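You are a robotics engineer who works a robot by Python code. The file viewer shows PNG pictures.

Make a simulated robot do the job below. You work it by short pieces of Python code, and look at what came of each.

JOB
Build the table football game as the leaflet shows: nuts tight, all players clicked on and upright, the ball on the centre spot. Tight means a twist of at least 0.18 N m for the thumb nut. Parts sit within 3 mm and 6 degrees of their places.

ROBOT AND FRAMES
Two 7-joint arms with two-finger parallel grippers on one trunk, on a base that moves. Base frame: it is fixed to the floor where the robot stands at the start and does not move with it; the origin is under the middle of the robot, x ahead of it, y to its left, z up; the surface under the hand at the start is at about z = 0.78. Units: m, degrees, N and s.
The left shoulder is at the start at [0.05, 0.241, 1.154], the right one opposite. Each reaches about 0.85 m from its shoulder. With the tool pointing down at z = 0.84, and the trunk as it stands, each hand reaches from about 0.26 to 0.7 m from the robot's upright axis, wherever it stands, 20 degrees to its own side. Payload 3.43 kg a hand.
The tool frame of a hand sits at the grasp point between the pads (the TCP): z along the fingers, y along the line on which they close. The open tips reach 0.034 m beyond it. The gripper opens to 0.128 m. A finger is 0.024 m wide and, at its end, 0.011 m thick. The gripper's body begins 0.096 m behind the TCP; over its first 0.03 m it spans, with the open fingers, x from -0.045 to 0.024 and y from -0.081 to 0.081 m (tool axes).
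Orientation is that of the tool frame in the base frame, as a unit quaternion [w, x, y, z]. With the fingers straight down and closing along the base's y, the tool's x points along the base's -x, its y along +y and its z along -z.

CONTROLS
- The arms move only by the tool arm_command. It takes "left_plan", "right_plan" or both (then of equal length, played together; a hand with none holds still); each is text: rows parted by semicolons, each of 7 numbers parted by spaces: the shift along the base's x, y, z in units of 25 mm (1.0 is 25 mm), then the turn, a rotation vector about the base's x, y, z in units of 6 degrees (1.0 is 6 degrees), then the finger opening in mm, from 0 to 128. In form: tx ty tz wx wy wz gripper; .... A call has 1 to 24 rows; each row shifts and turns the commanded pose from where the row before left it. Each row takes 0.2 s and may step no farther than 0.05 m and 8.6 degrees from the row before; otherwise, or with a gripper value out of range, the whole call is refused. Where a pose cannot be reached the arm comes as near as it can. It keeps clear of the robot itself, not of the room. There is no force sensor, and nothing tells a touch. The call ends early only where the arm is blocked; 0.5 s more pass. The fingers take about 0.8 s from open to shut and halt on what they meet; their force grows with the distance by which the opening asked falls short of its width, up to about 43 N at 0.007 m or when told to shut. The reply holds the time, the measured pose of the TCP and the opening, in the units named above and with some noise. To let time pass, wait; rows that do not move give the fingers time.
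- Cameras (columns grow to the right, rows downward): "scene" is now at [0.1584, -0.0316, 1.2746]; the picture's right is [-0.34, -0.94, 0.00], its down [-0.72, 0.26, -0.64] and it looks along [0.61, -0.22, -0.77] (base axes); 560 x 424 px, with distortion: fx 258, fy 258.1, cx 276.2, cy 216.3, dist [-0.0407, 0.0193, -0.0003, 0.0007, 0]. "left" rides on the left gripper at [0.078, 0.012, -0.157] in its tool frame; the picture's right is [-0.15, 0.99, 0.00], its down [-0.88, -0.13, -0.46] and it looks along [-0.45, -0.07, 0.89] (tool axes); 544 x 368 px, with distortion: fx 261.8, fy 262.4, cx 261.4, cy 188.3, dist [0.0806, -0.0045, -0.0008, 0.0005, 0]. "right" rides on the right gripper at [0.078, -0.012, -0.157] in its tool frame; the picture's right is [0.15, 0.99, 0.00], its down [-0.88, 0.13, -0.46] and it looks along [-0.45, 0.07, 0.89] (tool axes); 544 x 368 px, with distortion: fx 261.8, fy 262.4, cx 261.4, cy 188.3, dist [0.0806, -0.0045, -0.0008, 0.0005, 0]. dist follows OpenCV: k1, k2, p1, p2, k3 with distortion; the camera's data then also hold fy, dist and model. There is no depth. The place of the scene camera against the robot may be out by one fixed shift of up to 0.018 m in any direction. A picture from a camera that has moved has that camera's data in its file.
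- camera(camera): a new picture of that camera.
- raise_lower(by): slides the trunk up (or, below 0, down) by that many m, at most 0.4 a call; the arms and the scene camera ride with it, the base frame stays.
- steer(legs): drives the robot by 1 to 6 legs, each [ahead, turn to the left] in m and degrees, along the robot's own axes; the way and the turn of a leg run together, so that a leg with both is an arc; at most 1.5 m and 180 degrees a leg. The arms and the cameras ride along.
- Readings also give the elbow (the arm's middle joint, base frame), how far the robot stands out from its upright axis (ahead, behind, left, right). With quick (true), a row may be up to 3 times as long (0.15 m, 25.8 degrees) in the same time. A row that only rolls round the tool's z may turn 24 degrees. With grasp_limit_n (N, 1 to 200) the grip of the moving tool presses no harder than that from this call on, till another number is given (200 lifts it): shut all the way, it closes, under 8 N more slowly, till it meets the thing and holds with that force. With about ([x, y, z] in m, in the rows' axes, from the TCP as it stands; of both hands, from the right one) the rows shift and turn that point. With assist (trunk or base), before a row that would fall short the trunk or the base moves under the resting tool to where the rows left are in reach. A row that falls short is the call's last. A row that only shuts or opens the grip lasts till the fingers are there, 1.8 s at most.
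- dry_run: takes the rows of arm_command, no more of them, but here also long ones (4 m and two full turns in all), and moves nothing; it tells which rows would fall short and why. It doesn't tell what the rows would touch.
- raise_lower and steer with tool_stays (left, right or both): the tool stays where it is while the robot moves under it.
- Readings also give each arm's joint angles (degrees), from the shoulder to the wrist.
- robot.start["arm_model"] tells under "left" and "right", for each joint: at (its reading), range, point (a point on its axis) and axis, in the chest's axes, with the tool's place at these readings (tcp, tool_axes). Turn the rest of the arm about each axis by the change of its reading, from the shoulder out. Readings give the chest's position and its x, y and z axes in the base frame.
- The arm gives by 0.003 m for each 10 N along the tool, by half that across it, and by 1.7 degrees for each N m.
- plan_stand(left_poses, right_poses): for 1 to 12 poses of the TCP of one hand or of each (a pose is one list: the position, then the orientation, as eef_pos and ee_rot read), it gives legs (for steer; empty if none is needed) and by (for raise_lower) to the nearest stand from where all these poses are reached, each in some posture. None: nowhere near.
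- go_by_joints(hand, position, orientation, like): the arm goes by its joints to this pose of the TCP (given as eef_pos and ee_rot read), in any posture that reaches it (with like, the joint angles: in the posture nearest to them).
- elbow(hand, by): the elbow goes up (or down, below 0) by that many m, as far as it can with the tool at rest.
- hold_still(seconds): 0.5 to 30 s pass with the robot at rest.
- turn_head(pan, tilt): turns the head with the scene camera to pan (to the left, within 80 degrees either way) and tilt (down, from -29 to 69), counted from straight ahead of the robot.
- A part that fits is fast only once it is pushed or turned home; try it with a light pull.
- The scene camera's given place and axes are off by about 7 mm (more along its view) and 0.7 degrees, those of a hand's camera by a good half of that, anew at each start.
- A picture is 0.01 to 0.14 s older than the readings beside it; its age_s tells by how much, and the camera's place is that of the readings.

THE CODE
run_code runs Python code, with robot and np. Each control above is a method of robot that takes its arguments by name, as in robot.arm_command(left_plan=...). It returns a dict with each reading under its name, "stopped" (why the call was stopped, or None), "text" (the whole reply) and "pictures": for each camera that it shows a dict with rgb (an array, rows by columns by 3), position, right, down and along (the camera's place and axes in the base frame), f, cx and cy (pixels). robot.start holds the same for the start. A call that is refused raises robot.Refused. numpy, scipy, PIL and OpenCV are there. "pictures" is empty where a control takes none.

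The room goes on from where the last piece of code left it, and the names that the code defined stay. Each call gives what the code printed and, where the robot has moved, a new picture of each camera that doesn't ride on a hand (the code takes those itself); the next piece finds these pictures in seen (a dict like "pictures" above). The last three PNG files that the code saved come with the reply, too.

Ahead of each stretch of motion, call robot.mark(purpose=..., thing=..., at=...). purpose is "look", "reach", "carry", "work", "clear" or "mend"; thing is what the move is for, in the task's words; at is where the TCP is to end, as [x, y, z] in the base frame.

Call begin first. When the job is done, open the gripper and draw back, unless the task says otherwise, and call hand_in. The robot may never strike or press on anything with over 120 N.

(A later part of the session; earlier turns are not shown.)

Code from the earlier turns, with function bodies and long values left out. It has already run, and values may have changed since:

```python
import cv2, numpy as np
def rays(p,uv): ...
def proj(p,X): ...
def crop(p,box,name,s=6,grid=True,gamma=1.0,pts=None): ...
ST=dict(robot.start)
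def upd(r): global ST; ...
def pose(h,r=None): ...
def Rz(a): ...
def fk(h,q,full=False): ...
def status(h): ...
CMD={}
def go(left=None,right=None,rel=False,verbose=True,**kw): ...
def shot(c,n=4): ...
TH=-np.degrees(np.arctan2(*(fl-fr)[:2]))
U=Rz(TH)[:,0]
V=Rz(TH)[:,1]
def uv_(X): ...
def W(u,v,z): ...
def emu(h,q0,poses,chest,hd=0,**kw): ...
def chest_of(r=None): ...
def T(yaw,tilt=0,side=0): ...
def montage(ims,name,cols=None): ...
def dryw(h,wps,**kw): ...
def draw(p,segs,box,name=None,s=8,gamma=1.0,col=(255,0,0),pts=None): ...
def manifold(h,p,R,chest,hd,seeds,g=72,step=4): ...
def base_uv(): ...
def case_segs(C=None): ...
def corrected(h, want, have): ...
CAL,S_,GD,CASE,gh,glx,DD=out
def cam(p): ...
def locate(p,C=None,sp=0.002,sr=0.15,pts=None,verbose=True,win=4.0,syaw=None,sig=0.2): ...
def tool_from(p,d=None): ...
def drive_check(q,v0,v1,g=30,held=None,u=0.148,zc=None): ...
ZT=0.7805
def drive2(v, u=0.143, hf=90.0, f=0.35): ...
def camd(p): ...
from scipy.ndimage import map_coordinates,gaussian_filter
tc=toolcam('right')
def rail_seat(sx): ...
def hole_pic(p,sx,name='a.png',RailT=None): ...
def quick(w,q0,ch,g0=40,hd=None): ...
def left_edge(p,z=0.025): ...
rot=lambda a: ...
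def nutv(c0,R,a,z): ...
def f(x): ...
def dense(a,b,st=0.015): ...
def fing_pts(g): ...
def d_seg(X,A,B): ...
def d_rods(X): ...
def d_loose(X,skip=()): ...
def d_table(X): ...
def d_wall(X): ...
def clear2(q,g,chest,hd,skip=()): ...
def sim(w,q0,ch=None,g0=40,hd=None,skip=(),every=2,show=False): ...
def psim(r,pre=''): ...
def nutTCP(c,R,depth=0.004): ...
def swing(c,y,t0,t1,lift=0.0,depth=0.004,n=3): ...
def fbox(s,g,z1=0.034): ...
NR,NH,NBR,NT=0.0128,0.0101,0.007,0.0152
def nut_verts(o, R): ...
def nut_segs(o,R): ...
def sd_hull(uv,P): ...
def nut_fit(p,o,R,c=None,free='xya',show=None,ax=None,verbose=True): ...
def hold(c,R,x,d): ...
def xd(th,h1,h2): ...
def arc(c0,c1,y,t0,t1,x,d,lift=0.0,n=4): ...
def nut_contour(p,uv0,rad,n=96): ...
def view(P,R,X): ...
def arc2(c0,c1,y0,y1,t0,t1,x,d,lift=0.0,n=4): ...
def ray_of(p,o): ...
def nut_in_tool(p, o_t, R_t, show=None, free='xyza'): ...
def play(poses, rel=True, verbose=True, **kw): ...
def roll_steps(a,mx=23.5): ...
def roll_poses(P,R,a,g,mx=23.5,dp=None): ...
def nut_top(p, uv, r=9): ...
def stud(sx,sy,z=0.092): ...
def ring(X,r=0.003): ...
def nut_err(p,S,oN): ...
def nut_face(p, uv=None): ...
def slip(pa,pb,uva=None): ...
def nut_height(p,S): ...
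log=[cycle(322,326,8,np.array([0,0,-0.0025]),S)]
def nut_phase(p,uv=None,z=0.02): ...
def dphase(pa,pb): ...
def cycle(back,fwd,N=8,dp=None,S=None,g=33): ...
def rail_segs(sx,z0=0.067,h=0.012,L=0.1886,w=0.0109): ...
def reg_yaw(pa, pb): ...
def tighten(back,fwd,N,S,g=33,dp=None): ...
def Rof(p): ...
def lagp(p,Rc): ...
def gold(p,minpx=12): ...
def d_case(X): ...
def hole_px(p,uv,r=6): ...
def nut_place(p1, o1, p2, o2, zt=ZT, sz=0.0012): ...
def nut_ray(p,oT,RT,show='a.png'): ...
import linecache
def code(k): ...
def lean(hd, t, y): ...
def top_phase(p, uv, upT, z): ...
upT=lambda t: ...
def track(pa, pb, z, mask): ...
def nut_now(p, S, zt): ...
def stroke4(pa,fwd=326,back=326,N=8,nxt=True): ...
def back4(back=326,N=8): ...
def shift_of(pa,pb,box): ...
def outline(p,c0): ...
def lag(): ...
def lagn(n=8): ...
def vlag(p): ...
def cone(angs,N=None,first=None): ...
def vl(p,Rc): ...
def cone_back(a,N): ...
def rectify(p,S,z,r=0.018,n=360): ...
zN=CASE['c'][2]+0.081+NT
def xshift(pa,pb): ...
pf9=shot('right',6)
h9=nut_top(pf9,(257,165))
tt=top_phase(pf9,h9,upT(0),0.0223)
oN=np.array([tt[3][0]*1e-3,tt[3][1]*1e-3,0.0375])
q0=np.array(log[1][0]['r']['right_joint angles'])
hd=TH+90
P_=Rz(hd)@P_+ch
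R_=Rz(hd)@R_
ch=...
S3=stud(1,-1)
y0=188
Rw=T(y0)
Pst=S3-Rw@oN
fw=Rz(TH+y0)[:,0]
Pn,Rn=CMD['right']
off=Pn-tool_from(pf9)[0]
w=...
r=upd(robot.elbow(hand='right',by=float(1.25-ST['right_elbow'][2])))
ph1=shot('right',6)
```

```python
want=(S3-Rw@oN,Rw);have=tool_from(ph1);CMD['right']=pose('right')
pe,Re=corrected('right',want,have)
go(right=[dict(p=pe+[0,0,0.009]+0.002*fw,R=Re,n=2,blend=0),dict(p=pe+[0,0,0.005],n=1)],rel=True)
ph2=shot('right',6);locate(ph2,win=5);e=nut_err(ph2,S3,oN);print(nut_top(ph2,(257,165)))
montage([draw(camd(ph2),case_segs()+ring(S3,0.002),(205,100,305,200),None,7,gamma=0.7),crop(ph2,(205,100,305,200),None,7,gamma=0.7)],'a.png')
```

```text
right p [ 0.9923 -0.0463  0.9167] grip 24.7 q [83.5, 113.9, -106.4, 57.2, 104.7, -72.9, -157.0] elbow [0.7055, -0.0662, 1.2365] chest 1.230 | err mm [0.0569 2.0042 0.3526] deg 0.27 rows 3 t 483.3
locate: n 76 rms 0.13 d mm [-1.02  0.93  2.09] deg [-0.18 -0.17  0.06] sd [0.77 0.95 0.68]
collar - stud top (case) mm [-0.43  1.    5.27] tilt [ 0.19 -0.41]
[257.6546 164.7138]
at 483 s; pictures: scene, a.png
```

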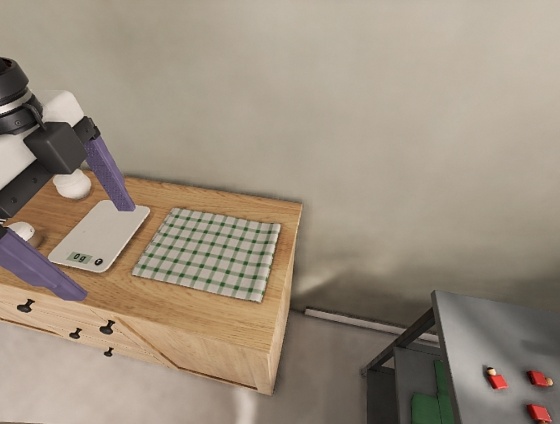

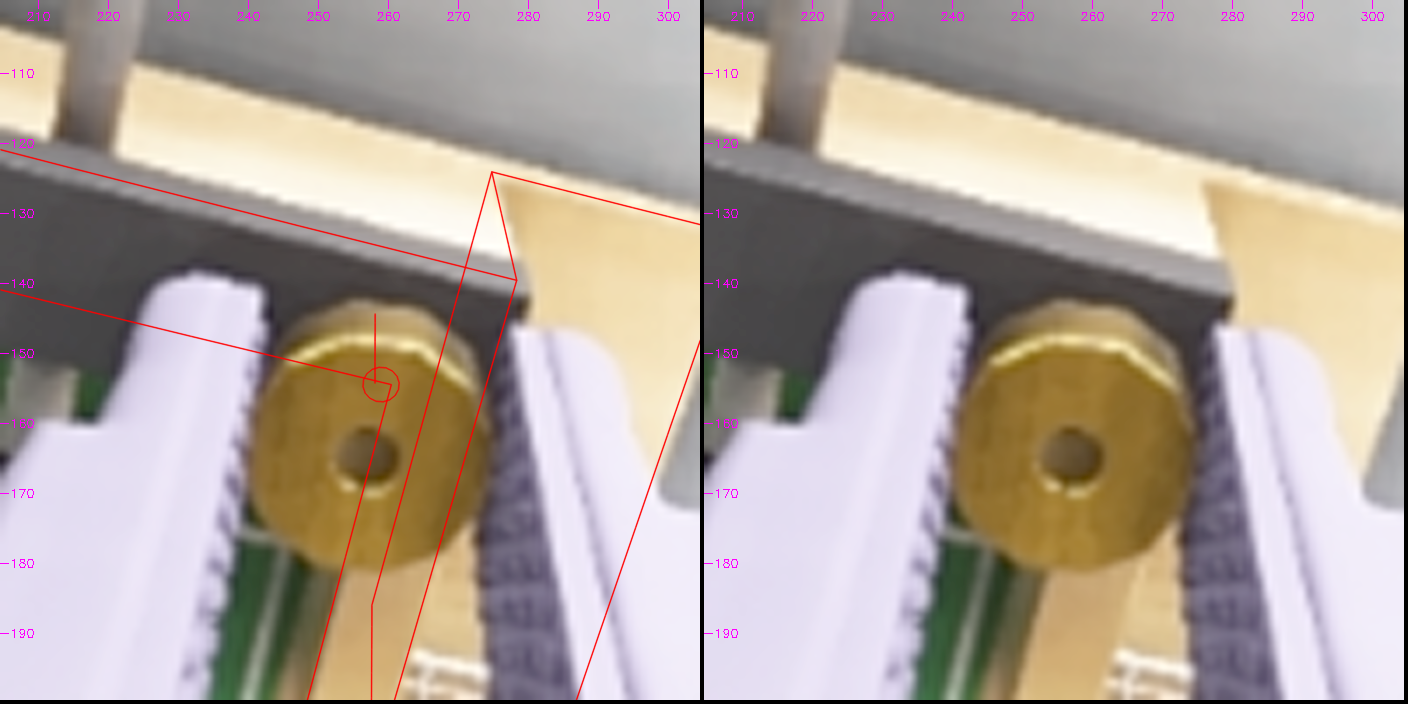

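```python
Pn,Rn=CMD['right'];dp=-CASE['R']@np.r_[e[:2]*0.75,0]
go(right=[dict(p=Pn+dp+[0,0,-0.0015],n=1,blend=0),dict(p=Pn+dp+[0,0,-0.008],n=2)],rel=True)
ph3=shot('right',6);locate(ph3,win=5);e=nut_err(ph3,S3,oN);print(nut_top(ph3,(257,165)),outline(ph2,(257.5,164.5)),outline(ph3,(257.5,164.5)))
montage([draw(camd(ph3),case_segs()+ring(S3,0.002),(205,100,305,200),None,7,gamma=0.7),crop(ph3,(205,100,305,200),None,7,gamma=0.7)],'a.png')
```

```text
right p [ 0.9939 -0.0473  0.909 ] grip 24.7 q [84.5, 113.7, -108.6, 56.6, 105.5, -71.6, -157.6] elbow [0.7075, -0.0626, 1.2362] chest 1.230 | err mm [1.6253 1.8203 0.6526] deg 0.35 rows 3 t 484.2
locate: n 77 rms 0.13 d mm [-1.05  0.54  1.75] deg [-0.12 -0.18 -0.01] sd [0.77 0.75 0.58]
collar - stud top (case) mm [ 0.34  0.23 -2.93] tilt [0.26 0.07]
[257.1667 164.6808] (array([257.49, 163.19]), np.float64(17.938)) (array([257.47, 163.33]), np.float64(17.937))
at 484 s; pictures: scene, a.png
```

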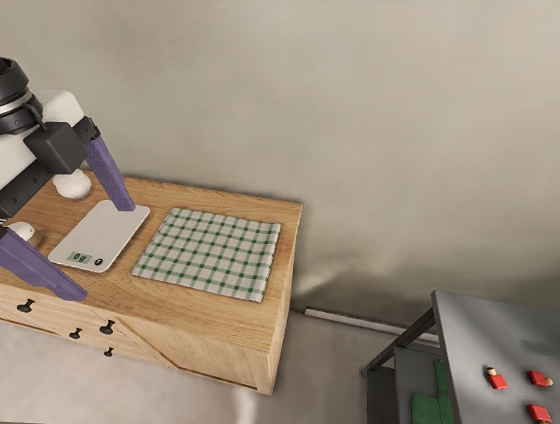

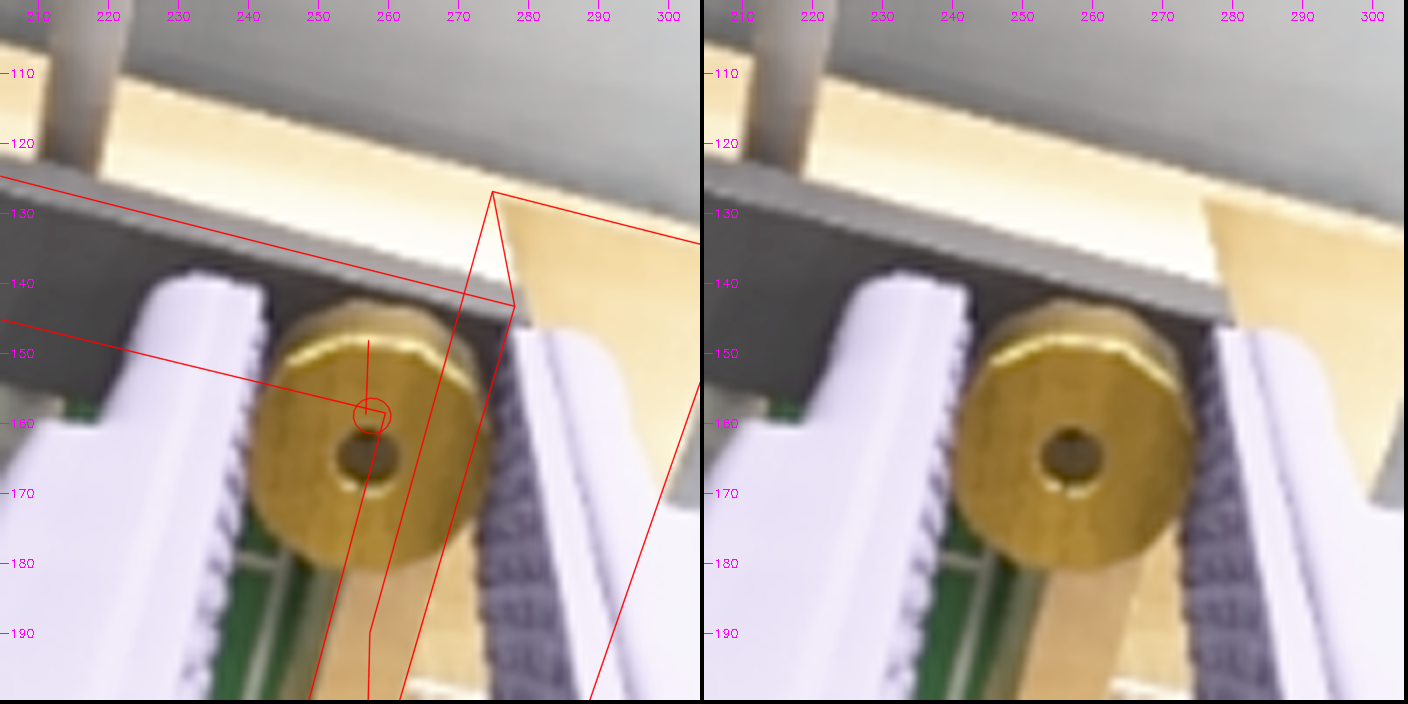

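```python
Pn,Rn=CMD['right']
go(right=[dict(p=Pn+[0,0,-0.0062],n=3,blend=0)],rel=True)
ph4=shot('right',6);locate(ph4,win=5);e=nut_err(ph4,S3,oN);print(outline(ph4,(257.5,164.5)))
def roll_ok(a,g=33):
    Pn,Rn=CMD['right'];o=emu('right',ST['right_joint angles'],roll_poses(Pn,Rn,a,g),*chest_of());cl=[clear2(q,g,*chest_of()) for q,e in o]
    lf=min(c['leaf'] for c in cl);print('   roll',a,np.round(o[-1][0]),'err %.4f leaf %.3f'%(max(e for q,e in o),lf));return lf>0.04 and max(e for q,e in o)<0.002
if -7.8<e[2]*1e3<-4 and roll_ok(320):
    robot.mark(purpose='work',thing='thumb nut',at=[float(v) for v in CMD['right'][0]])
    Pn,Rn=CMD['right'];play(roll_poses(Pn,Rn,320,0))
    ph5=shot('right',6);locate(ph5,win=6);e=nut_err(ph5,S3,oN);print(nut_top(ph5,(257,166)),dphase(ph4,ph5))
    montage([crop(P_,(205,100,305,200),None,7,gamma=0.7) for P_ in(ph4,ph5)],'a.png')
```

```text
right p [ 0.9939 -0.0481  0.9059] grip 24.7 q [84.9, 113.1, -109.4, 55.9, 105.8, -71.4, -157.9] elbow [0.71, -0.0607, 1.2325] chest 1.229 | err mm [1.6253 1.0203 3.7526] deg 0.33 rows 3 t 485.0
locate: n 77 rms 0.12 d mm [-1.37  0.35  2.11] deg [-0.14 -0.17  0.09] sd [0.77 0.76 0.58]
collar - stud top (case) mm [ 0.25  0.48 -4.01] tilt [ 0.27 -0.14]
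(array([257.48, 163.23]), np.float64(17.941))
   roll 320 [  52.  109. -104.   56.  133.  -60.  155.] err 0.0000 leaf 0.125
right p [ 0.9927 -0.0464  0.9066] grip 24.7 q [50.4, 109.6, -102.3, 56.3, 133.6, -59.4, 154.9] elbow [0.7254, -0.0276, 1.2801] chest 1.229 | err mm [0.4 2.7 4.5] deg 0.33 rows 15 t 488.5
locate: n 112 rms 0.09 d mm [-0.93 -0.39  2.48] deg [ 0.24 -0.23  0.01] sd [0.25 0.37 0.23]
collar - stud top (case) mm [ 0.4   0.28 -5.61] tilt [0.42 0.34]
code176:5: RuntimeWarning: invalid value encountered in divide
  G=np.clip(-np.gradient(A,axis=0),0,None)**3;rr=(G*r[:,None]).sum(0)/G.sum(0);res=rr-gaussian_filter1d(rr,4,mode='wrap');res=np.clip(res,-4e-4,4e-4)
[257.4871 164.9616] nan
at 488 s; pictures: scene, a.png
```

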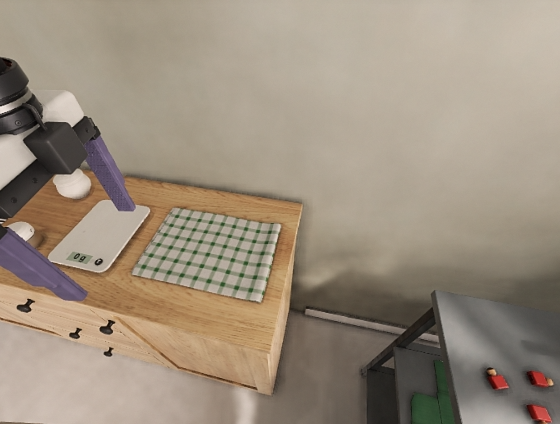

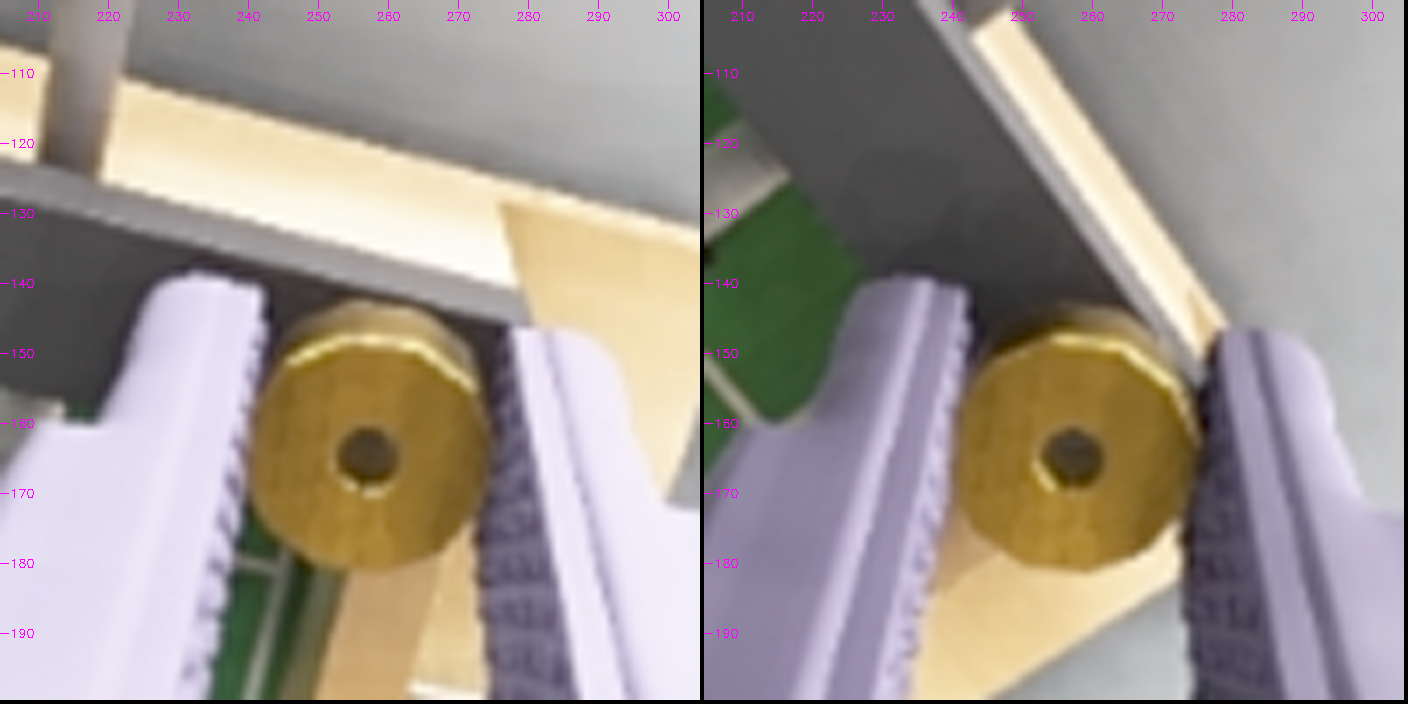

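```python
def tphase(p): 
    t=top_phase(p,nut_top(p,(257,166)),upT(0),0.021);return t
def cyc(back,fwd,N,S,dp=None,g=33):
    Pn,Rn=CMD['right'];P1=Pn if dp is None else Pn+dp
    ps=[(Pn,Rn,g)]+([(P1,Rn,g)] if dp is not None else [])+roll_poses(P1,Rn,-back,g);ps.append((P1,ps[-1][1],0))
    if not roll_ok(-back): return None,None,99,None
    r=play(ps,verbose=False,grasp_limit_n=N);pa=shot('right',4);ga=ST['right_grip_width'];qa=ST['right_joint angles']
    if r['stopped'] or not 0.0235<ga<0.0262 or not roll_ok(fwd): print('grip?',ga,r['stopped']);return pa,pa,99,None
    Pn,Rn=CMD['right'];r=play(roll_poses(Pn,Rn,fwd,0),verbose=False);pb=shot('right',4);A,B=tphase(pa),tphase(pb);dph=(B[0]-A[0]+15)%30-15
    es=[]
    for p in(pa,pb): locate(p,win=5,verbose=False);es.append((len(p['ob']),(tool_from(p)[0]+tool_from(p)[1][:,2]*0.034-S)@CASE['R']))
    print('t',ST['t'],'q1 %.0f..%.0f q7 %.0f..%.0f'%(qa[0],ST['right_joint angles'][0],qa[6],ST['right_joint angles'][6]),'grip %.1f %.1f'%(ga*1e3,ST['right_grip_width']*1e3),'slip %.1f'%dph,A,B)
    print('    tip-stud',[(n,(e*1e3).round(1)) for n,e in es],'gap',[nut_now(p,S,zN+0.002)['gap'] for p in(pa,pb)])
    return pa,pb,(99 if r['stopped'] else dph),max(es,key=lambda x:x[0])[1]
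log3=[];dp=np.array([0,0,-0.0015])
for i in range(3):
    log3.append(cyc(320 if i==0 else 315,315,10,S3,dp));dp=None
    if abs(log3[-1][2])>5: break
montage([crop(l[k],(225,130,295,200),None,5,gamma=0.8) for k in(0,1) for l in log3],'a.png',len(log3))
```

```text
roll -320 [  86.  113. -110.   56.  106.  -71. -158.] err 0.0000 leaf 0.123
   roll 315 [  52.  110. -103.   56.  133.  -60.  150.] err 0.0000 leaf 0.125
t 497.8 q1 85..51 q7 -159..150 grip 25.5 25.5 slip -2.6 (-10.4, np.float64(0.145), 12.98, array([-0.94,  0.25, 21.  ])) (-13.0, np.float64(0.115), 12.98, array([-1.15,  0.62, 21.  ]))
    tip-stud [(77, array([-0.5,  0.4, -7.3])), (98, array([-0.2, -0.2, -8.7]))] gap [5.1, 3.6]
   roll -315 [  85.  113. -110.   56.  106.  -71. -158.] err 0.0000 leaf 0.123
   roll 315 [  51.  110. -103.   56.  133.  -59.  150.] err 0.0000 leaf 0.125
t 506.4 q1 85..51 q7 -158..150 grip 25.0 24.9 slip -14.6 (3.9, np.float64(0.072), 12.86, array([-0.63,  0.28, 21.  ])) (-10.7, np.float64(0.008), 12.97, array([-1.07,  0.45, 21.  ]))
    tip-stud [(76, array([-0.5,  0.2, -7.7])), (98, array([-0.1,  0. , -8.9]))] gap [3.6, 2.9]
at 506 s; pictures: scene, a.png
```

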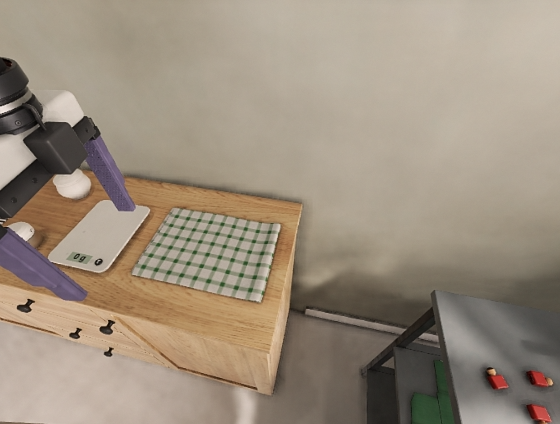

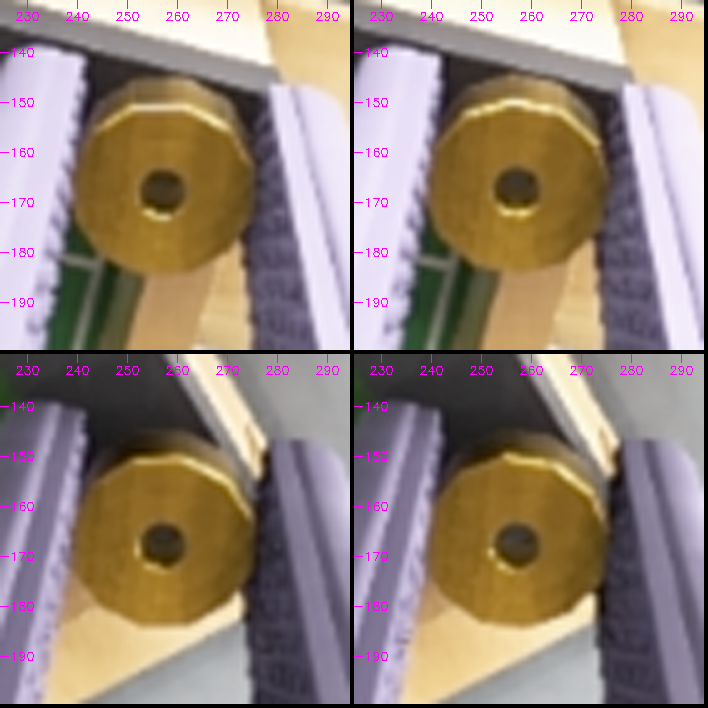

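```python
def tphase(p,z=0.021):
    uv=nut_top(p,(257,166));d_=rays(tc,uv[None])[0];o=tc['position']+d_*((z-tc['position'][2])/d_[2]);a=np.radians(np.arange(0,360,2.));r=np.arange(0.0117,0.0141,0.00005)
    X=o+np.stack([np.outer(r,np.cos(a)),np.outer(r,np.sin(a)),np.zeros((len(r),len(a)))],-1).reshape(-1,3);q=proj(tc,X);im=np.sqrt(p['rgb'].astype(float));G=0
    for k in range(3): G=G+np.gradient(map_coordinates(gaussian_filter(im[...,k],0.4),[q[:,1],q[:,0]],order=3).reshape(len(r),-1),axis=0)**2
    G=G**2;rr=(G*r[:,None]).sum(0)/G.sum(0);wt=np.minimum(G.max(0)**0.25,np.percentile(G.max(0)**0.25,60))
    from scipy.ndimage import median_filter
    res=np.clip(rr-median_filter(rr,15,mode='wrap'),-2.5e-4,2.5e-4);c=(wt*res*np.exp(12j*a)).sum()/wt.sum()
    return round(float((np.degrees(np.angle(c))/12)%30-15),1),round(float(abs(c))*2e3,3)
print([tphase(P_) for P_ in(ph1,ph2,ph3,ph4,ph5)],[(tphase(l[0]),tphase(l[1])) for l in log3+log])
```

```text
[(10.8, 0.088), (9.5, 0.051), (11.0, 0.06), (10.7, 0.066), (4.1, 0.03)] [((-10.3, 0.064), (-12.2, 0.088)), ((7.4, 0.041), (2.6, 0.061)), ((-0.1, 0.135), (-0.9, 0.076)), ((-3.7, 0.143), (-3.0, 0.091)), ((-7.5, 0.161), (-9.3, 0.12)), ((-11.1, 0.135), (5.4, 0.12))]
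at 506 s; pictures: none, as the robot has not moved
```

```python
dp=np.array([0,0,0.0013])
for i in range(2):
    log3.append(cyc(315,315,10,S3,dp));dp=None
    if log3[-1][2]==99: break
montage([crop(l[k],(225,130,295,200),None,5,gamma=0.8) for k in(0,1) for l in log3],'a.png',len(log3))
```

```text
roll -315 [  85.  113. -110.   56.  106.  -71. -158.] err 0.0000 leaf 0.123
   roll 315 [  51.  110. -103.   56.  133.  -60.  150.] err 0.0000 leaf 0.126
t 514.9 q1 85..54 q7 -158..150 grip 25.5 25.6 slip 3.1 (10.7, 0.052) (13.8, 0.067)
    tip-stud [(76, array([-0.6,  0.4, -5.5])), (98, array([-0.3, -0.4, -7.3]))] gap [3.3, 1.8]
   roll -315 [  87.  113. -111.   56.  105.  -71. -158.] err 0.0000 leaf 0.123
   roll 315 [  54.  109. -105.   56.  132.  -60.  150.] err 0.0000 leaf 0.126
t 523.7 q1 86..52 q7 -159..150 grip 24.9 25.2 slip 5.6 (10.6, 0.044) (-13.8, 0.056)
    tip-stud [(76, array([-0.2,  0.4, -6.1])), (97, array([-0.4, -0.5, -6.8]))] gap [2.3, 1.7]
at 524 s; pictures: scene, a.png
```

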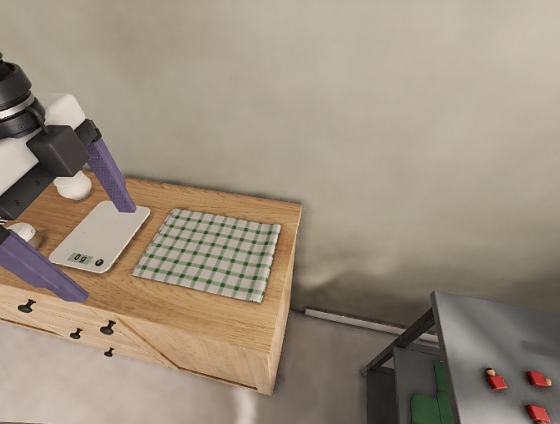

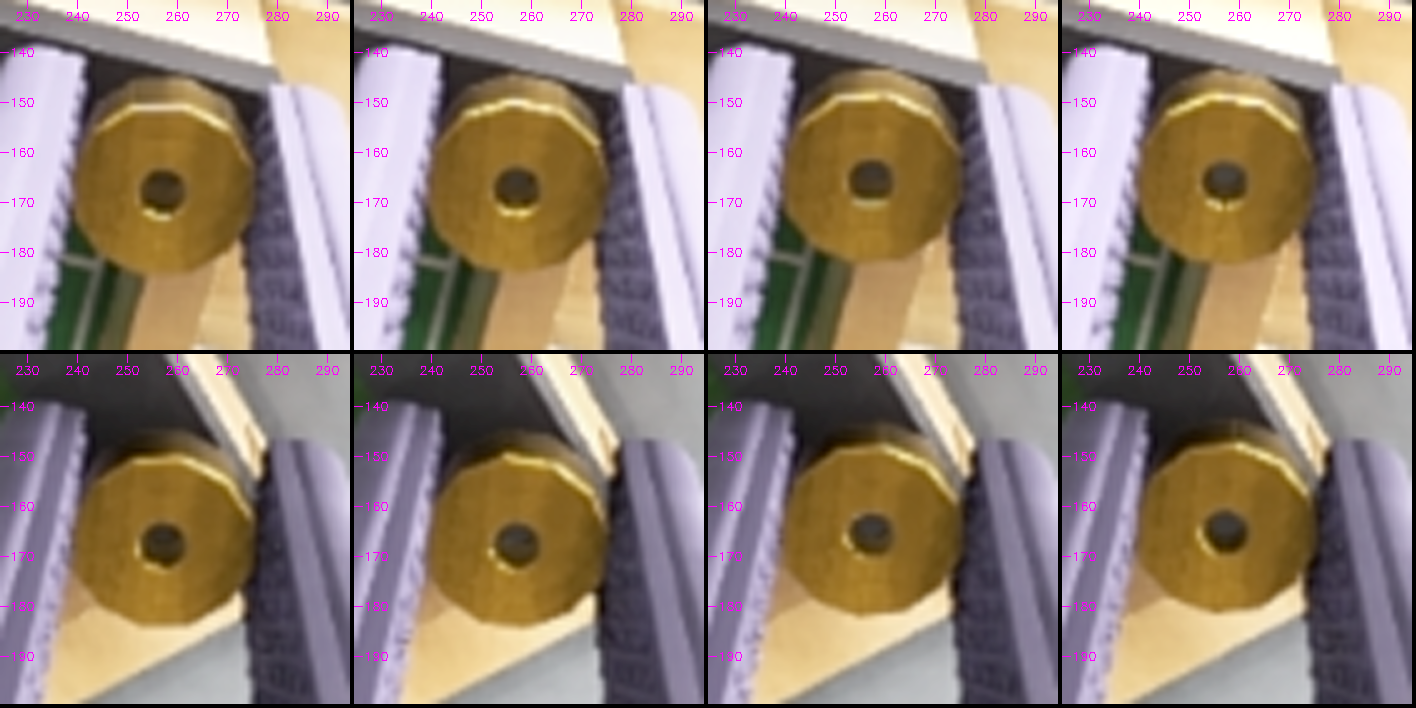

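```python
log3.append(cyc(315,315,14,S3,CASE['R']@[0.0003,0.0001,0]))
montage([crop(l[k],(225,130,295,200),None,6,gamma=0.8) for k in(0,1) for l in log3[-3:]],'a.png',3);print('lag %.2f'%lag())
```

```text
roll -315 [  86.  113. -111.   56.  106.  -71. -158.] err 0.0000 leaf 0.124
   roll 315 [  53.  109. -104.   55.  133.  -60.  150.] err 0.0000 leaf 0.126
t 533.0 q1 86..54 q7 -159..151 grip 24.7 25.1 slip 2.1 (8.4, 0.022) (10.5, 0.064)
    tip-stud [(74, array([-0.1,  0.4, -6.1])), (100, array([-1.4, -1.5, -6.6]))] gap [1.8, 0.8]
lag 0.16
at 533 s; pictures: scene, a.png
```

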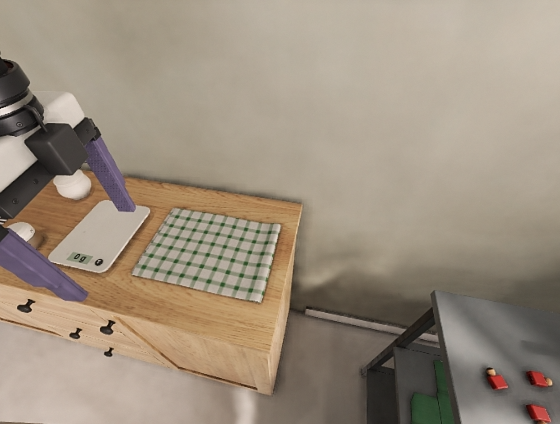

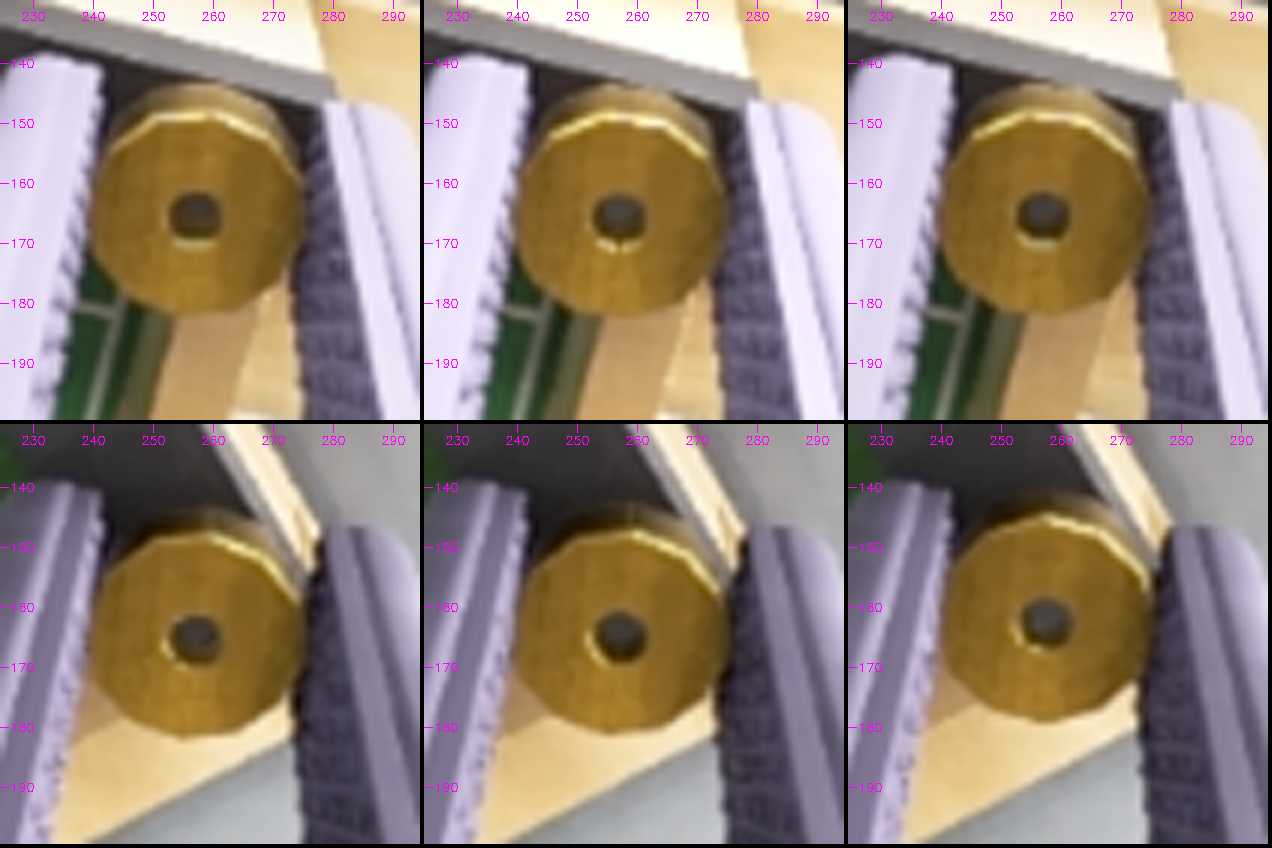

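```python
def final(back,fwd,S,dp=None):
    Pn,Rn=CMD['right'];P1=Pn if dp is None else Pn+dp;ps=[(Pn,Rn,33)]+roll_poses(P1,Rn,-back,33);ps.append((P1,ps[-1][1],0))
    play(ps,verbose=False,grasp_limit_n=200);pa=shot('right',5);vlag(pa);print('   ',nut_now(pa,S,zN))
    Pn,Rn=CMD['right'];play(roll_poses(Pn,Rn,fwd,0,mx=12),verbose=False);pb=shot('right',5);vlag(pb);print('   ',nut_now(pb,S,zN),np.degrees(pb['d'][3:]).round(2))
    montage([rectify(P_,S,zN) for P_ in(pa,pb)],'a.png');return pa,pb
fa,fb=final(100,45,S3)
```

```text
t 535.7 q7 53.9 grip 0.0251 n 71 vision lag [-0.72 -0.57  0.07] [0.12, 0.05]
    {'ph': 0.6, 'amp': 0.11, 'r': 12.66, 'gap': 0.2, 'off': array([ 0. , -0.1]), 'px': array([257.7, 164.1])}
t 537.2 q7 97.1 grip 0.025 n 81 vision lag [-0.19  0.2  -0.32] [-0.42, -0.24]
    {'ph': 7.8, 'amp': 0.11, 'r': 12.85, 'gap': 1.0, 'off': array([ 0.4, -0.3]), 'px': array([258.1, 162.3])} [0.37 0.08 0.08]
at 537 s; pictures: scene, a.png
```

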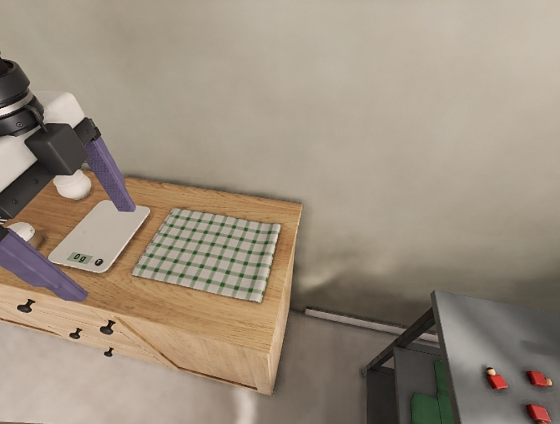

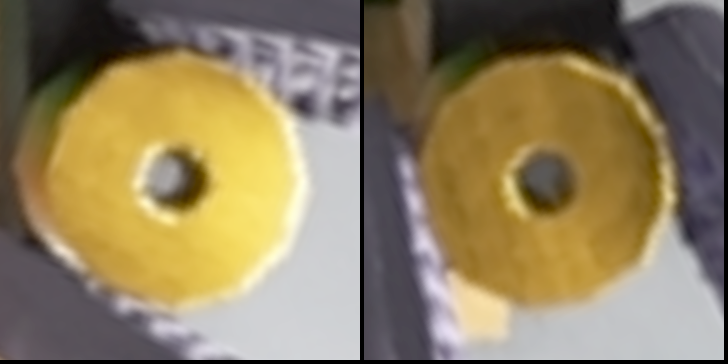

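```python
Pn,Rn=CMD['right'];play([(Pn,Rn@Rz(t),0) for t in(5,11,15)],verbose=False);fc=shot('right',5);vlag(fc);print(nut_now(fc,S3,zN),np.degrees(fc['d'][3:]).round(2))
montage([rectify(P_,S3,zN) for P_ in(fa,fb,fc)],'a.png')
```

```text
t 538.1 q7 111.3 grip 0.0242 n 105 vision lag [ 0.05  0.03 -0.78] [-0.66, -0.74]
{'ph': 0.4, 'amp': 0.04, 'r': 12.75, 'gap': 0.6, 'off': array([ 0.2, -0.2]), 'px': array([257.7, 163.7])} [ 0.42 -0.02  0.03]
at 538 s; pictures: scene, a.png
```

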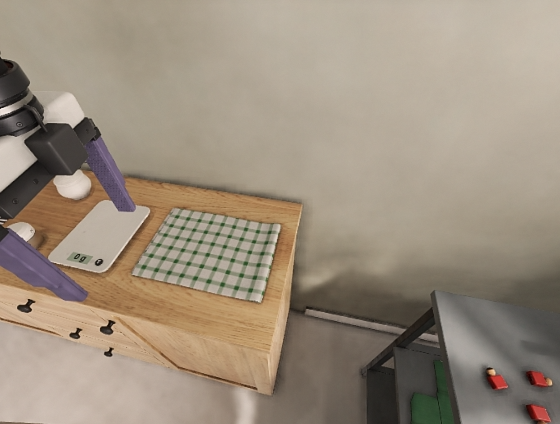

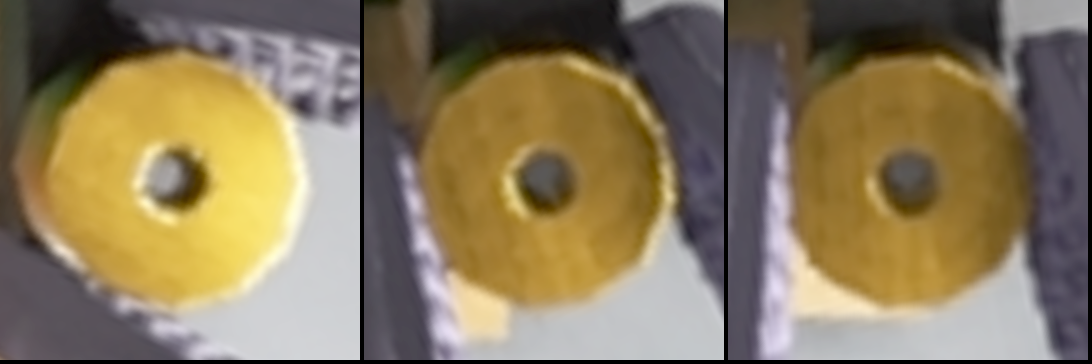

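```python
Pn,Rn=CMD['right']
robot.mark(purpose='clear',thing='thumb nut',at=[float(v) for v in Pn+[0,0,0.05]])
play([(Pn,Rn,38)],verbose=False);fd=shot('right',5);print('spring',reg_yaw(fc,fd),lagp(fd,Rn))
oB=W(0.875,-0.381,ZT+NH/2);u0,v0,_=base_uv();print(uv_(Rn[:,0]),ST['right_joint angles'])
for Rt,Pt in((T(-50,10),W(0.90,0.37,1.02)),(T(-30,10),W(0.88,0.36,1.03))):
  rt=sim([dict(p=Pn+[0,0,0.06]),dict(p=Pt,R=Rt,g=46)],ST['right_joint angles'],g0=38,show=True,every=1);drive_check(rt['q'],v0,-0.45,g=46)
for vr in(-0.35,-0.42,-0.5):
    for aB in(-64,-49,-34,-19,-4):
        x,d=xd(43,.0043,.0118);Ra=T(aB,43);Pa=hold(oB,Ra,x,d);Rh=T(aB,20);Ph=hold(oB+[0,0,0.06],Rh,0,0)-0.005*Rz(TH+aB)[:,0]
        r=sim([dict(p=Ph,R=Rh),dict(p=Pa+[0,0,0.015],R=Ra),dict(p=Pa)],rt['q'],W(0.144,vr,1.23),every=1);psim(r,'%.2f %d leaf %.3f'%(vr,aB,r['c']['leaf']))
```

```text
spring (0.656, array([0.23, 0.19]), 105) [-0.09, -0.14]
[-0.0523  0.9986 -0.0004] [59.2, 109.8, -105.5, 56.0, 127.0, -61.5, 112.0]
 rows 8 err 0.0000 q [ 47. 123. -77.  79. 107. -73.  97.] lim [112.  24.  46.  55.  39.  42.  58.] dq 6 {'fcase': 0.008, 'frods': 0.04}
   drive {'leaf': 0.126, 'table': 0.33, 'case': 0.238, 'wall': 0.169, 'fleaf': 0.148, 'ftable': 0.204}
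 rows 10 err 0.0000 q [ 51. 130. -79.  88. 106. -70.  80.] lim [112.  17.  46.  56.  39.  45.  59.] dq 6 {'fcase': 0.009, 'frods': 0.042}
   drive {'leaf': 0.118, 'table': 0.34, 'case': 0.248, 'wall': 0.205, 'fleaf': 0.135, 'ftable': 0.214}
-0.35 -64 leaf 0.011 rows 9 err 0.0000 q [  36.   99. -104.   83.   77.  -59.  152.] lim [102.  17.  42.  53.  59.  48.  20.] dq 12 {'leaf': 0.011, 'ftable': 0.001}
-0.35 -49 leaf 0.005 rows 9 err 0.0000 q [  40.  103. -111.   94.   59.  -54.  156.] lim [106.  17.  36.  47.  60.  48.  16.] dq 15 {'leaf': 0.005, 'ftable': 0.001}
-0.35 -34 leaf 0.028 rows 9 err 0.0000 q [  53.  108. -125.  101.   38.  -53.  157.] lim [115.  16.  22.  41.  60.  49.  15.] dq 19 {'leaf': 0.028, 'ftable': 0.001}
-0.35 -19 leaf 0.052 rows 9 err 0.0000 q [  77.  123. -140.  105.   18.  -53.  142.] lim [93. 13.  7. 37. 60. 49. 30.] dq 22 {'leaf': 0.052, 'ftable': 0.001}
-0.35 -4 leaf 0.079 rows 9 err 0.0000 q [  94.  145. -139.  106.    8.  -44.  109.] lim [76.  2.  8. 36. 60. 50. 63.] dq 25 {'ftable': 0.001}
-0.42 -64 leaf 0.011 rows 9 err 0.0000 q [ 34.  93. -92.  78.  77. -69. 150.] lim [100.  18.  53.  54.  60.  46.  22.] dq 11 {'leaf': 0.011, 'ftable': 0.001}
-0.42 -49 leaf 0.005 rows 8 err 0.0000 q [ 35.  98. -96.  90.  63. -63. 152.] lim [101.  18.  50.  50.  60.  49.  20.] dq 13 {'leaf': 0.005, 'ftable': 0.001}
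-0.42 -34 leaf 0.028 rows 8 err 0.0000 q [  40.  102. -106.   99.   47.  -58.  155.] lim [106.  17.  41.  42.  61.  49.  17.] dq 16 {'leaf': 0.028, 'ftable': 0.001}
-0.42 -19 leaf 0.052 rows 8 err 0.0000 q [  54.  107. -123.  105.   28.  -55.  153.] lim [115.  17.  24.  37.  61.  50.  19.] dq 19 {'leaf': 0.052, 'ftable': 0.001}
-0.42 -4 leaf 0.085 rows 8 err 0.0000 q [  81.  122. -140.  107.   11.  -51.  134.] lim [89. 16.  7. 35. 61. 51. 38.] dq 24 {'ftable': 0.001}
-0.50 -64 leaf 0.011 rows 9 err 0.0000 q [ 34.  84. -79.  67.  73. -80. 146.] lim [100.  19.  64.  55.  60.  35.  26.] dq 12 {'leaf': 0.011, 'ftable': 0.001}
-0.50 -49 leaf 0.005 rows 8 err 0.0000 q [ 33.  89. -83.  81.  64. -74. 147.] lim [99. 19. 62. 53. 61. 41. 25.] dq 12 {'leaf': 0.005, 'ftable': 0.001}
-0.50 -34 leaf 0.028 rows 8 err 0.0000 q [ 34.  94. -89.  92.  53. -67. 148.] lim [100.  19.  58.  48.  61.  48.  24.] dq 13 {'leaf': 0.028, 'ftable': 0.001}
-0.50 -19 leaf 0.052 rows 8 err 0.0000 q [  39.   99. -100.  101.   38.  -60.  148.] lim [105.  18.  47.  41.  61.  50.  24.] dq 15 {'leaf': 0.052, 'ftable': 0.001}
-0.50 -4 leaf 0.085 rows 8 err 0.0000 q [  53.  104. -117.  105.   21.  -53.  147.] lim [114.  18.  30.  37.  61.  50.  25.] dq 20 {'ftable': 0.001}
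at 540 s; pictures: scene
```

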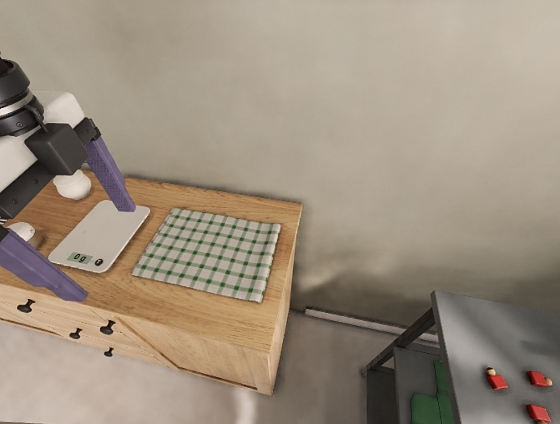

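```python
vs=[]
import re
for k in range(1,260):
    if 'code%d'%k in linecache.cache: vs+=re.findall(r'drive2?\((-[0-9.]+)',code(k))
print(vs)
vr,aB,th=-0.50,-4,43
x,d=xd(th,.0043,.0118);Ra=T(aB,th);Pa=hold(oB,Ra,x,d)
robot.mark(purpose='reach',thing='thumb nut',at=[float(v) for v in Pa])
w=[dict(p=Pn+[0,0,0.06]),dict(p=W(0.88,0.375,1.03),R=T(-25,12),g=46)]
r=sim(w,ST['right_joint angles'],g0=38,show=True,every=1);drive_check(r['q'],v0,vr,g=46)
```

```text
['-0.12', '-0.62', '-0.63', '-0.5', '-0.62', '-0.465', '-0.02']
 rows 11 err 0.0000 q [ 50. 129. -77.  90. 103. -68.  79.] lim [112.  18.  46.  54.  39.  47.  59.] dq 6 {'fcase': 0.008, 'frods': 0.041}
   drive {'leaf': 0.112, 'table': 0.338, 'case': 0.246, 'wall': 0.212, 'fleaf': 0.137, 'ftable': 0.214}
at 540 s; pictures: none, as the robot has not moved
```

```python
go(right=w,rel=True)
drive_check(ST['right_joint angles'],v0,vr,g=46)
drive2(vr,0.143,90.1)
pu2=shot('right',5);crop(pu2,(0,0,544,368),'r.png',2)
oB1,RB1=nut_fit(pu2,oB,Rz(TH+26),c=cam(pu2),show='a.png')
```

```text
right p [0.9575 0.0022 1.0289] grip 45.3 q [49.2, 128.9, -77.1, 90.3, 102.7, -68.1, 79.6] elbow [0.6624, -0.074, 1.3505] chest 1.230 | err mm [ 0.9309  1.4643 -1.1   ] deg 0.35 rows 11 t 542.2
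   drive {'leaf': 0.111, 'table': 0.337, 'case': 0.245, 'wall': 0.212, 'fleaf': 0.137, 'ftable': 0.213}
drive [[-0.772, -0.056]] None [ 0.1419 -0.5016 89.9817] t 546.4
nut [ 0.8746 -0.3792  0.7856] turn -1.0 flat heading 25.0 grow -0.30 rms 0.51 n 88
at 546 s; pictures: scene, r.png, a.png
```

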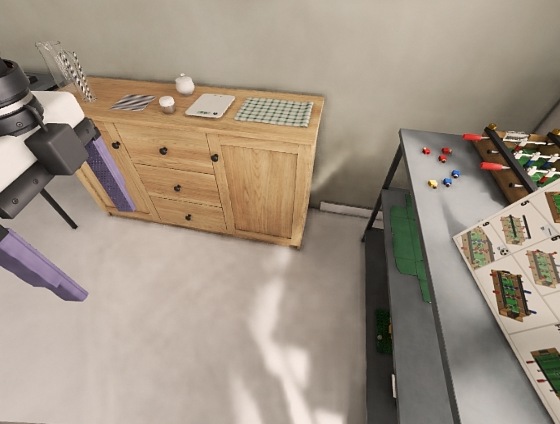

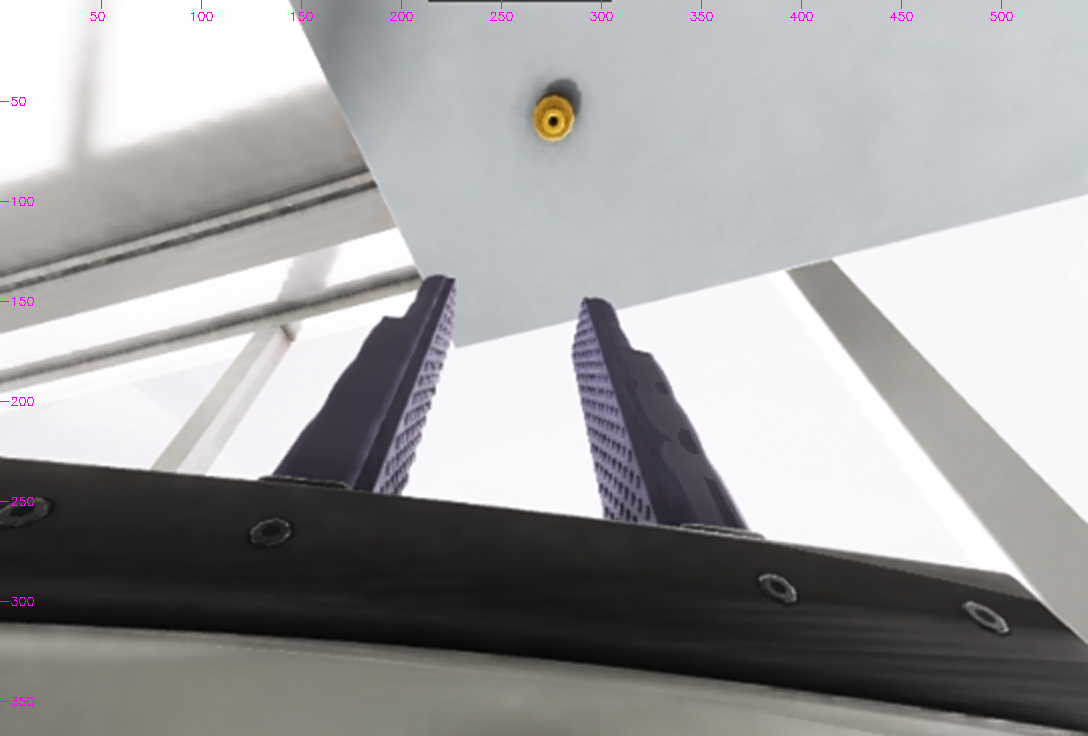

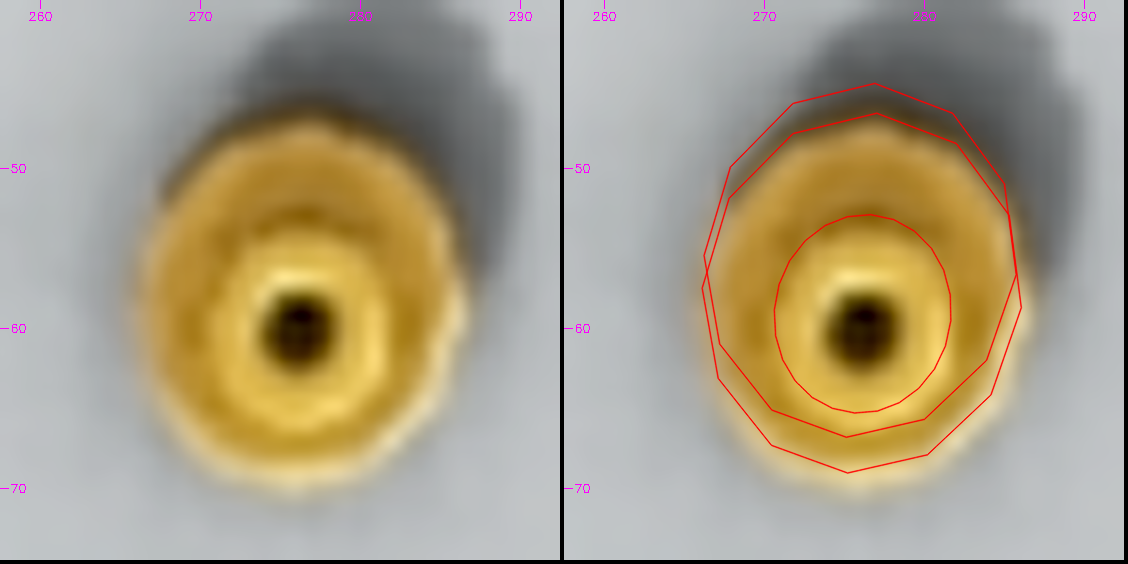

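```python
aB=-5;Ra=T(aB,th);Rh=T(aB,25);Ph=hold(oB1+[0,0,0.07],Rh,0,0)-0.005*Rz(TH+aB)[:,0]
Pa=hold(oB1,Ra,x,d);off=pose('right')[0]-tool_from(pu2)[0]
w=[dict(p=Ph,R=Rh,g=44),dict(p=Pa+off+[0,0,0.014],R=Ra,g=40)];r=sim(w+[dict(p=Pa)],ST['right_joint angles'],show=True,every=1);dryw('right',w+[dict(p=Pa)])
if r['c']['leaf']>0.045 and r['err']<0.002:
    go(right=w)
    pn2=shot('right',5);o2,R2_=nut_fit(pn2,oB1,RB1,c=cam(pn2),show='b.png')
    c0=nut_place(pu2,oB1,pn2,o2);print(uv_(tool_from(pn2)[0]-hold(c0,Ra,x,d))*1e3)
    print({k:round(float(v),3) for k,v in clear2(ST['right_joint angles'],40,*chest_of()).items()})
```

```text
rows 7 err 0.0000 q [  49.  103. -113.  105.   23.  -54.  147.] lim [111.  18.  34.  37.  65.  52.  25.] dq 21 {'ftable': 0.001}
dry: every row is in reach
right p [ 0.6375 -0.6833  0.8292] grip 39.7 q [49.2, 105.6, -111.9, 107.1, 23.6, -54.4, 144.6] elbow [0.434, -0.738, 1.2654] chest 1.229 | err mm [-0.475   0.6409  1.3494] deg 0.28 rows 7 t 549.2
nut [ 0.8721 -0.3811  0.7856] turn 13.6 flat heading 8.6 grow -1.63 rms 1.54 n 85
holes [276.3  60.2] [259.  146.9] tri [ 0.8759 -0.3802  0.785 ] used [ 0.8757 -0.381   0.7851]
[-1.02   -0.0452 15.5366]
{'leaf': 0.083, 'fleaf': 0.152, 'table': 0.085, 'ftable': 0.014, 'case': 0.581, 'fcase': 0.631, 'wall': 0.322, 'rods': 0.665, 'frods': 0.717, 'loose': 0.204, 'floose': 0.315}
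at 549 s; pictures: scene, b.png
```

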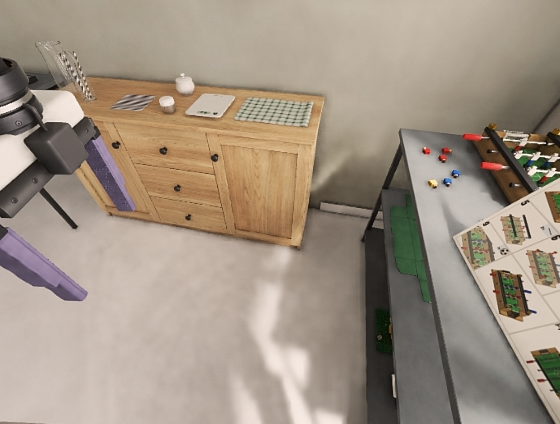

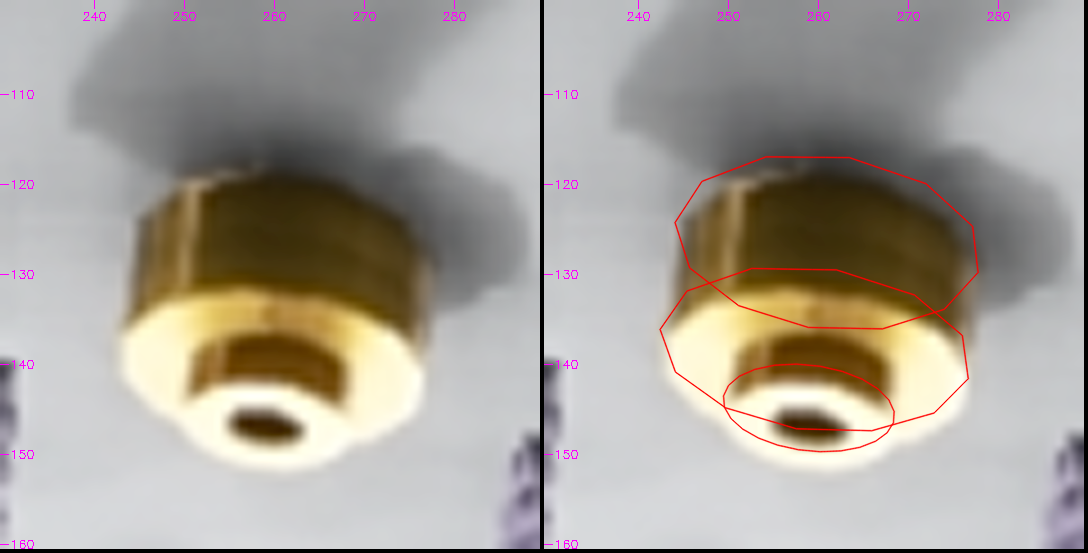

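```python
Pa=hold(c0,Ra,x,d);pe,Re=corrected('right',(Pa,Ra),tool_from(pn2));pe[2]-=0.0002
go(right=[dict(p=pe,R=Re,g=34,n=3)],rel=True)
pn3=shot('right',5);oT=np.array([x,0,0.034-d]);RT=Ra.T@Rz(TH+aB)
o3=nut_ray(pn3,oT,RT);print(uv_(tool_from(pn3)[0]-Pa)*1e3)
```

```text
right p [ 0.6391 -0.6844  0.8139] grip 34.3 q [48.9, 103.1, -113.8, 104.7, 22.4, -52.9, 147.6] elbow [0.4441, -0.7253, 1.2583] chest 1.229 | err mm [ 0.1686 -0.1016  1.7861] deg 0.39 rows 5 t 550.6
hole px [256.6 165.7] want [256.7 165.3] nut in tool [ 4.63 -0.06 34.69] want [ 4.86  0.   34.78] up error 0.23
[-0.7077  0.3219  0.1834]
at 551 s; pictures: scene, a.png
```

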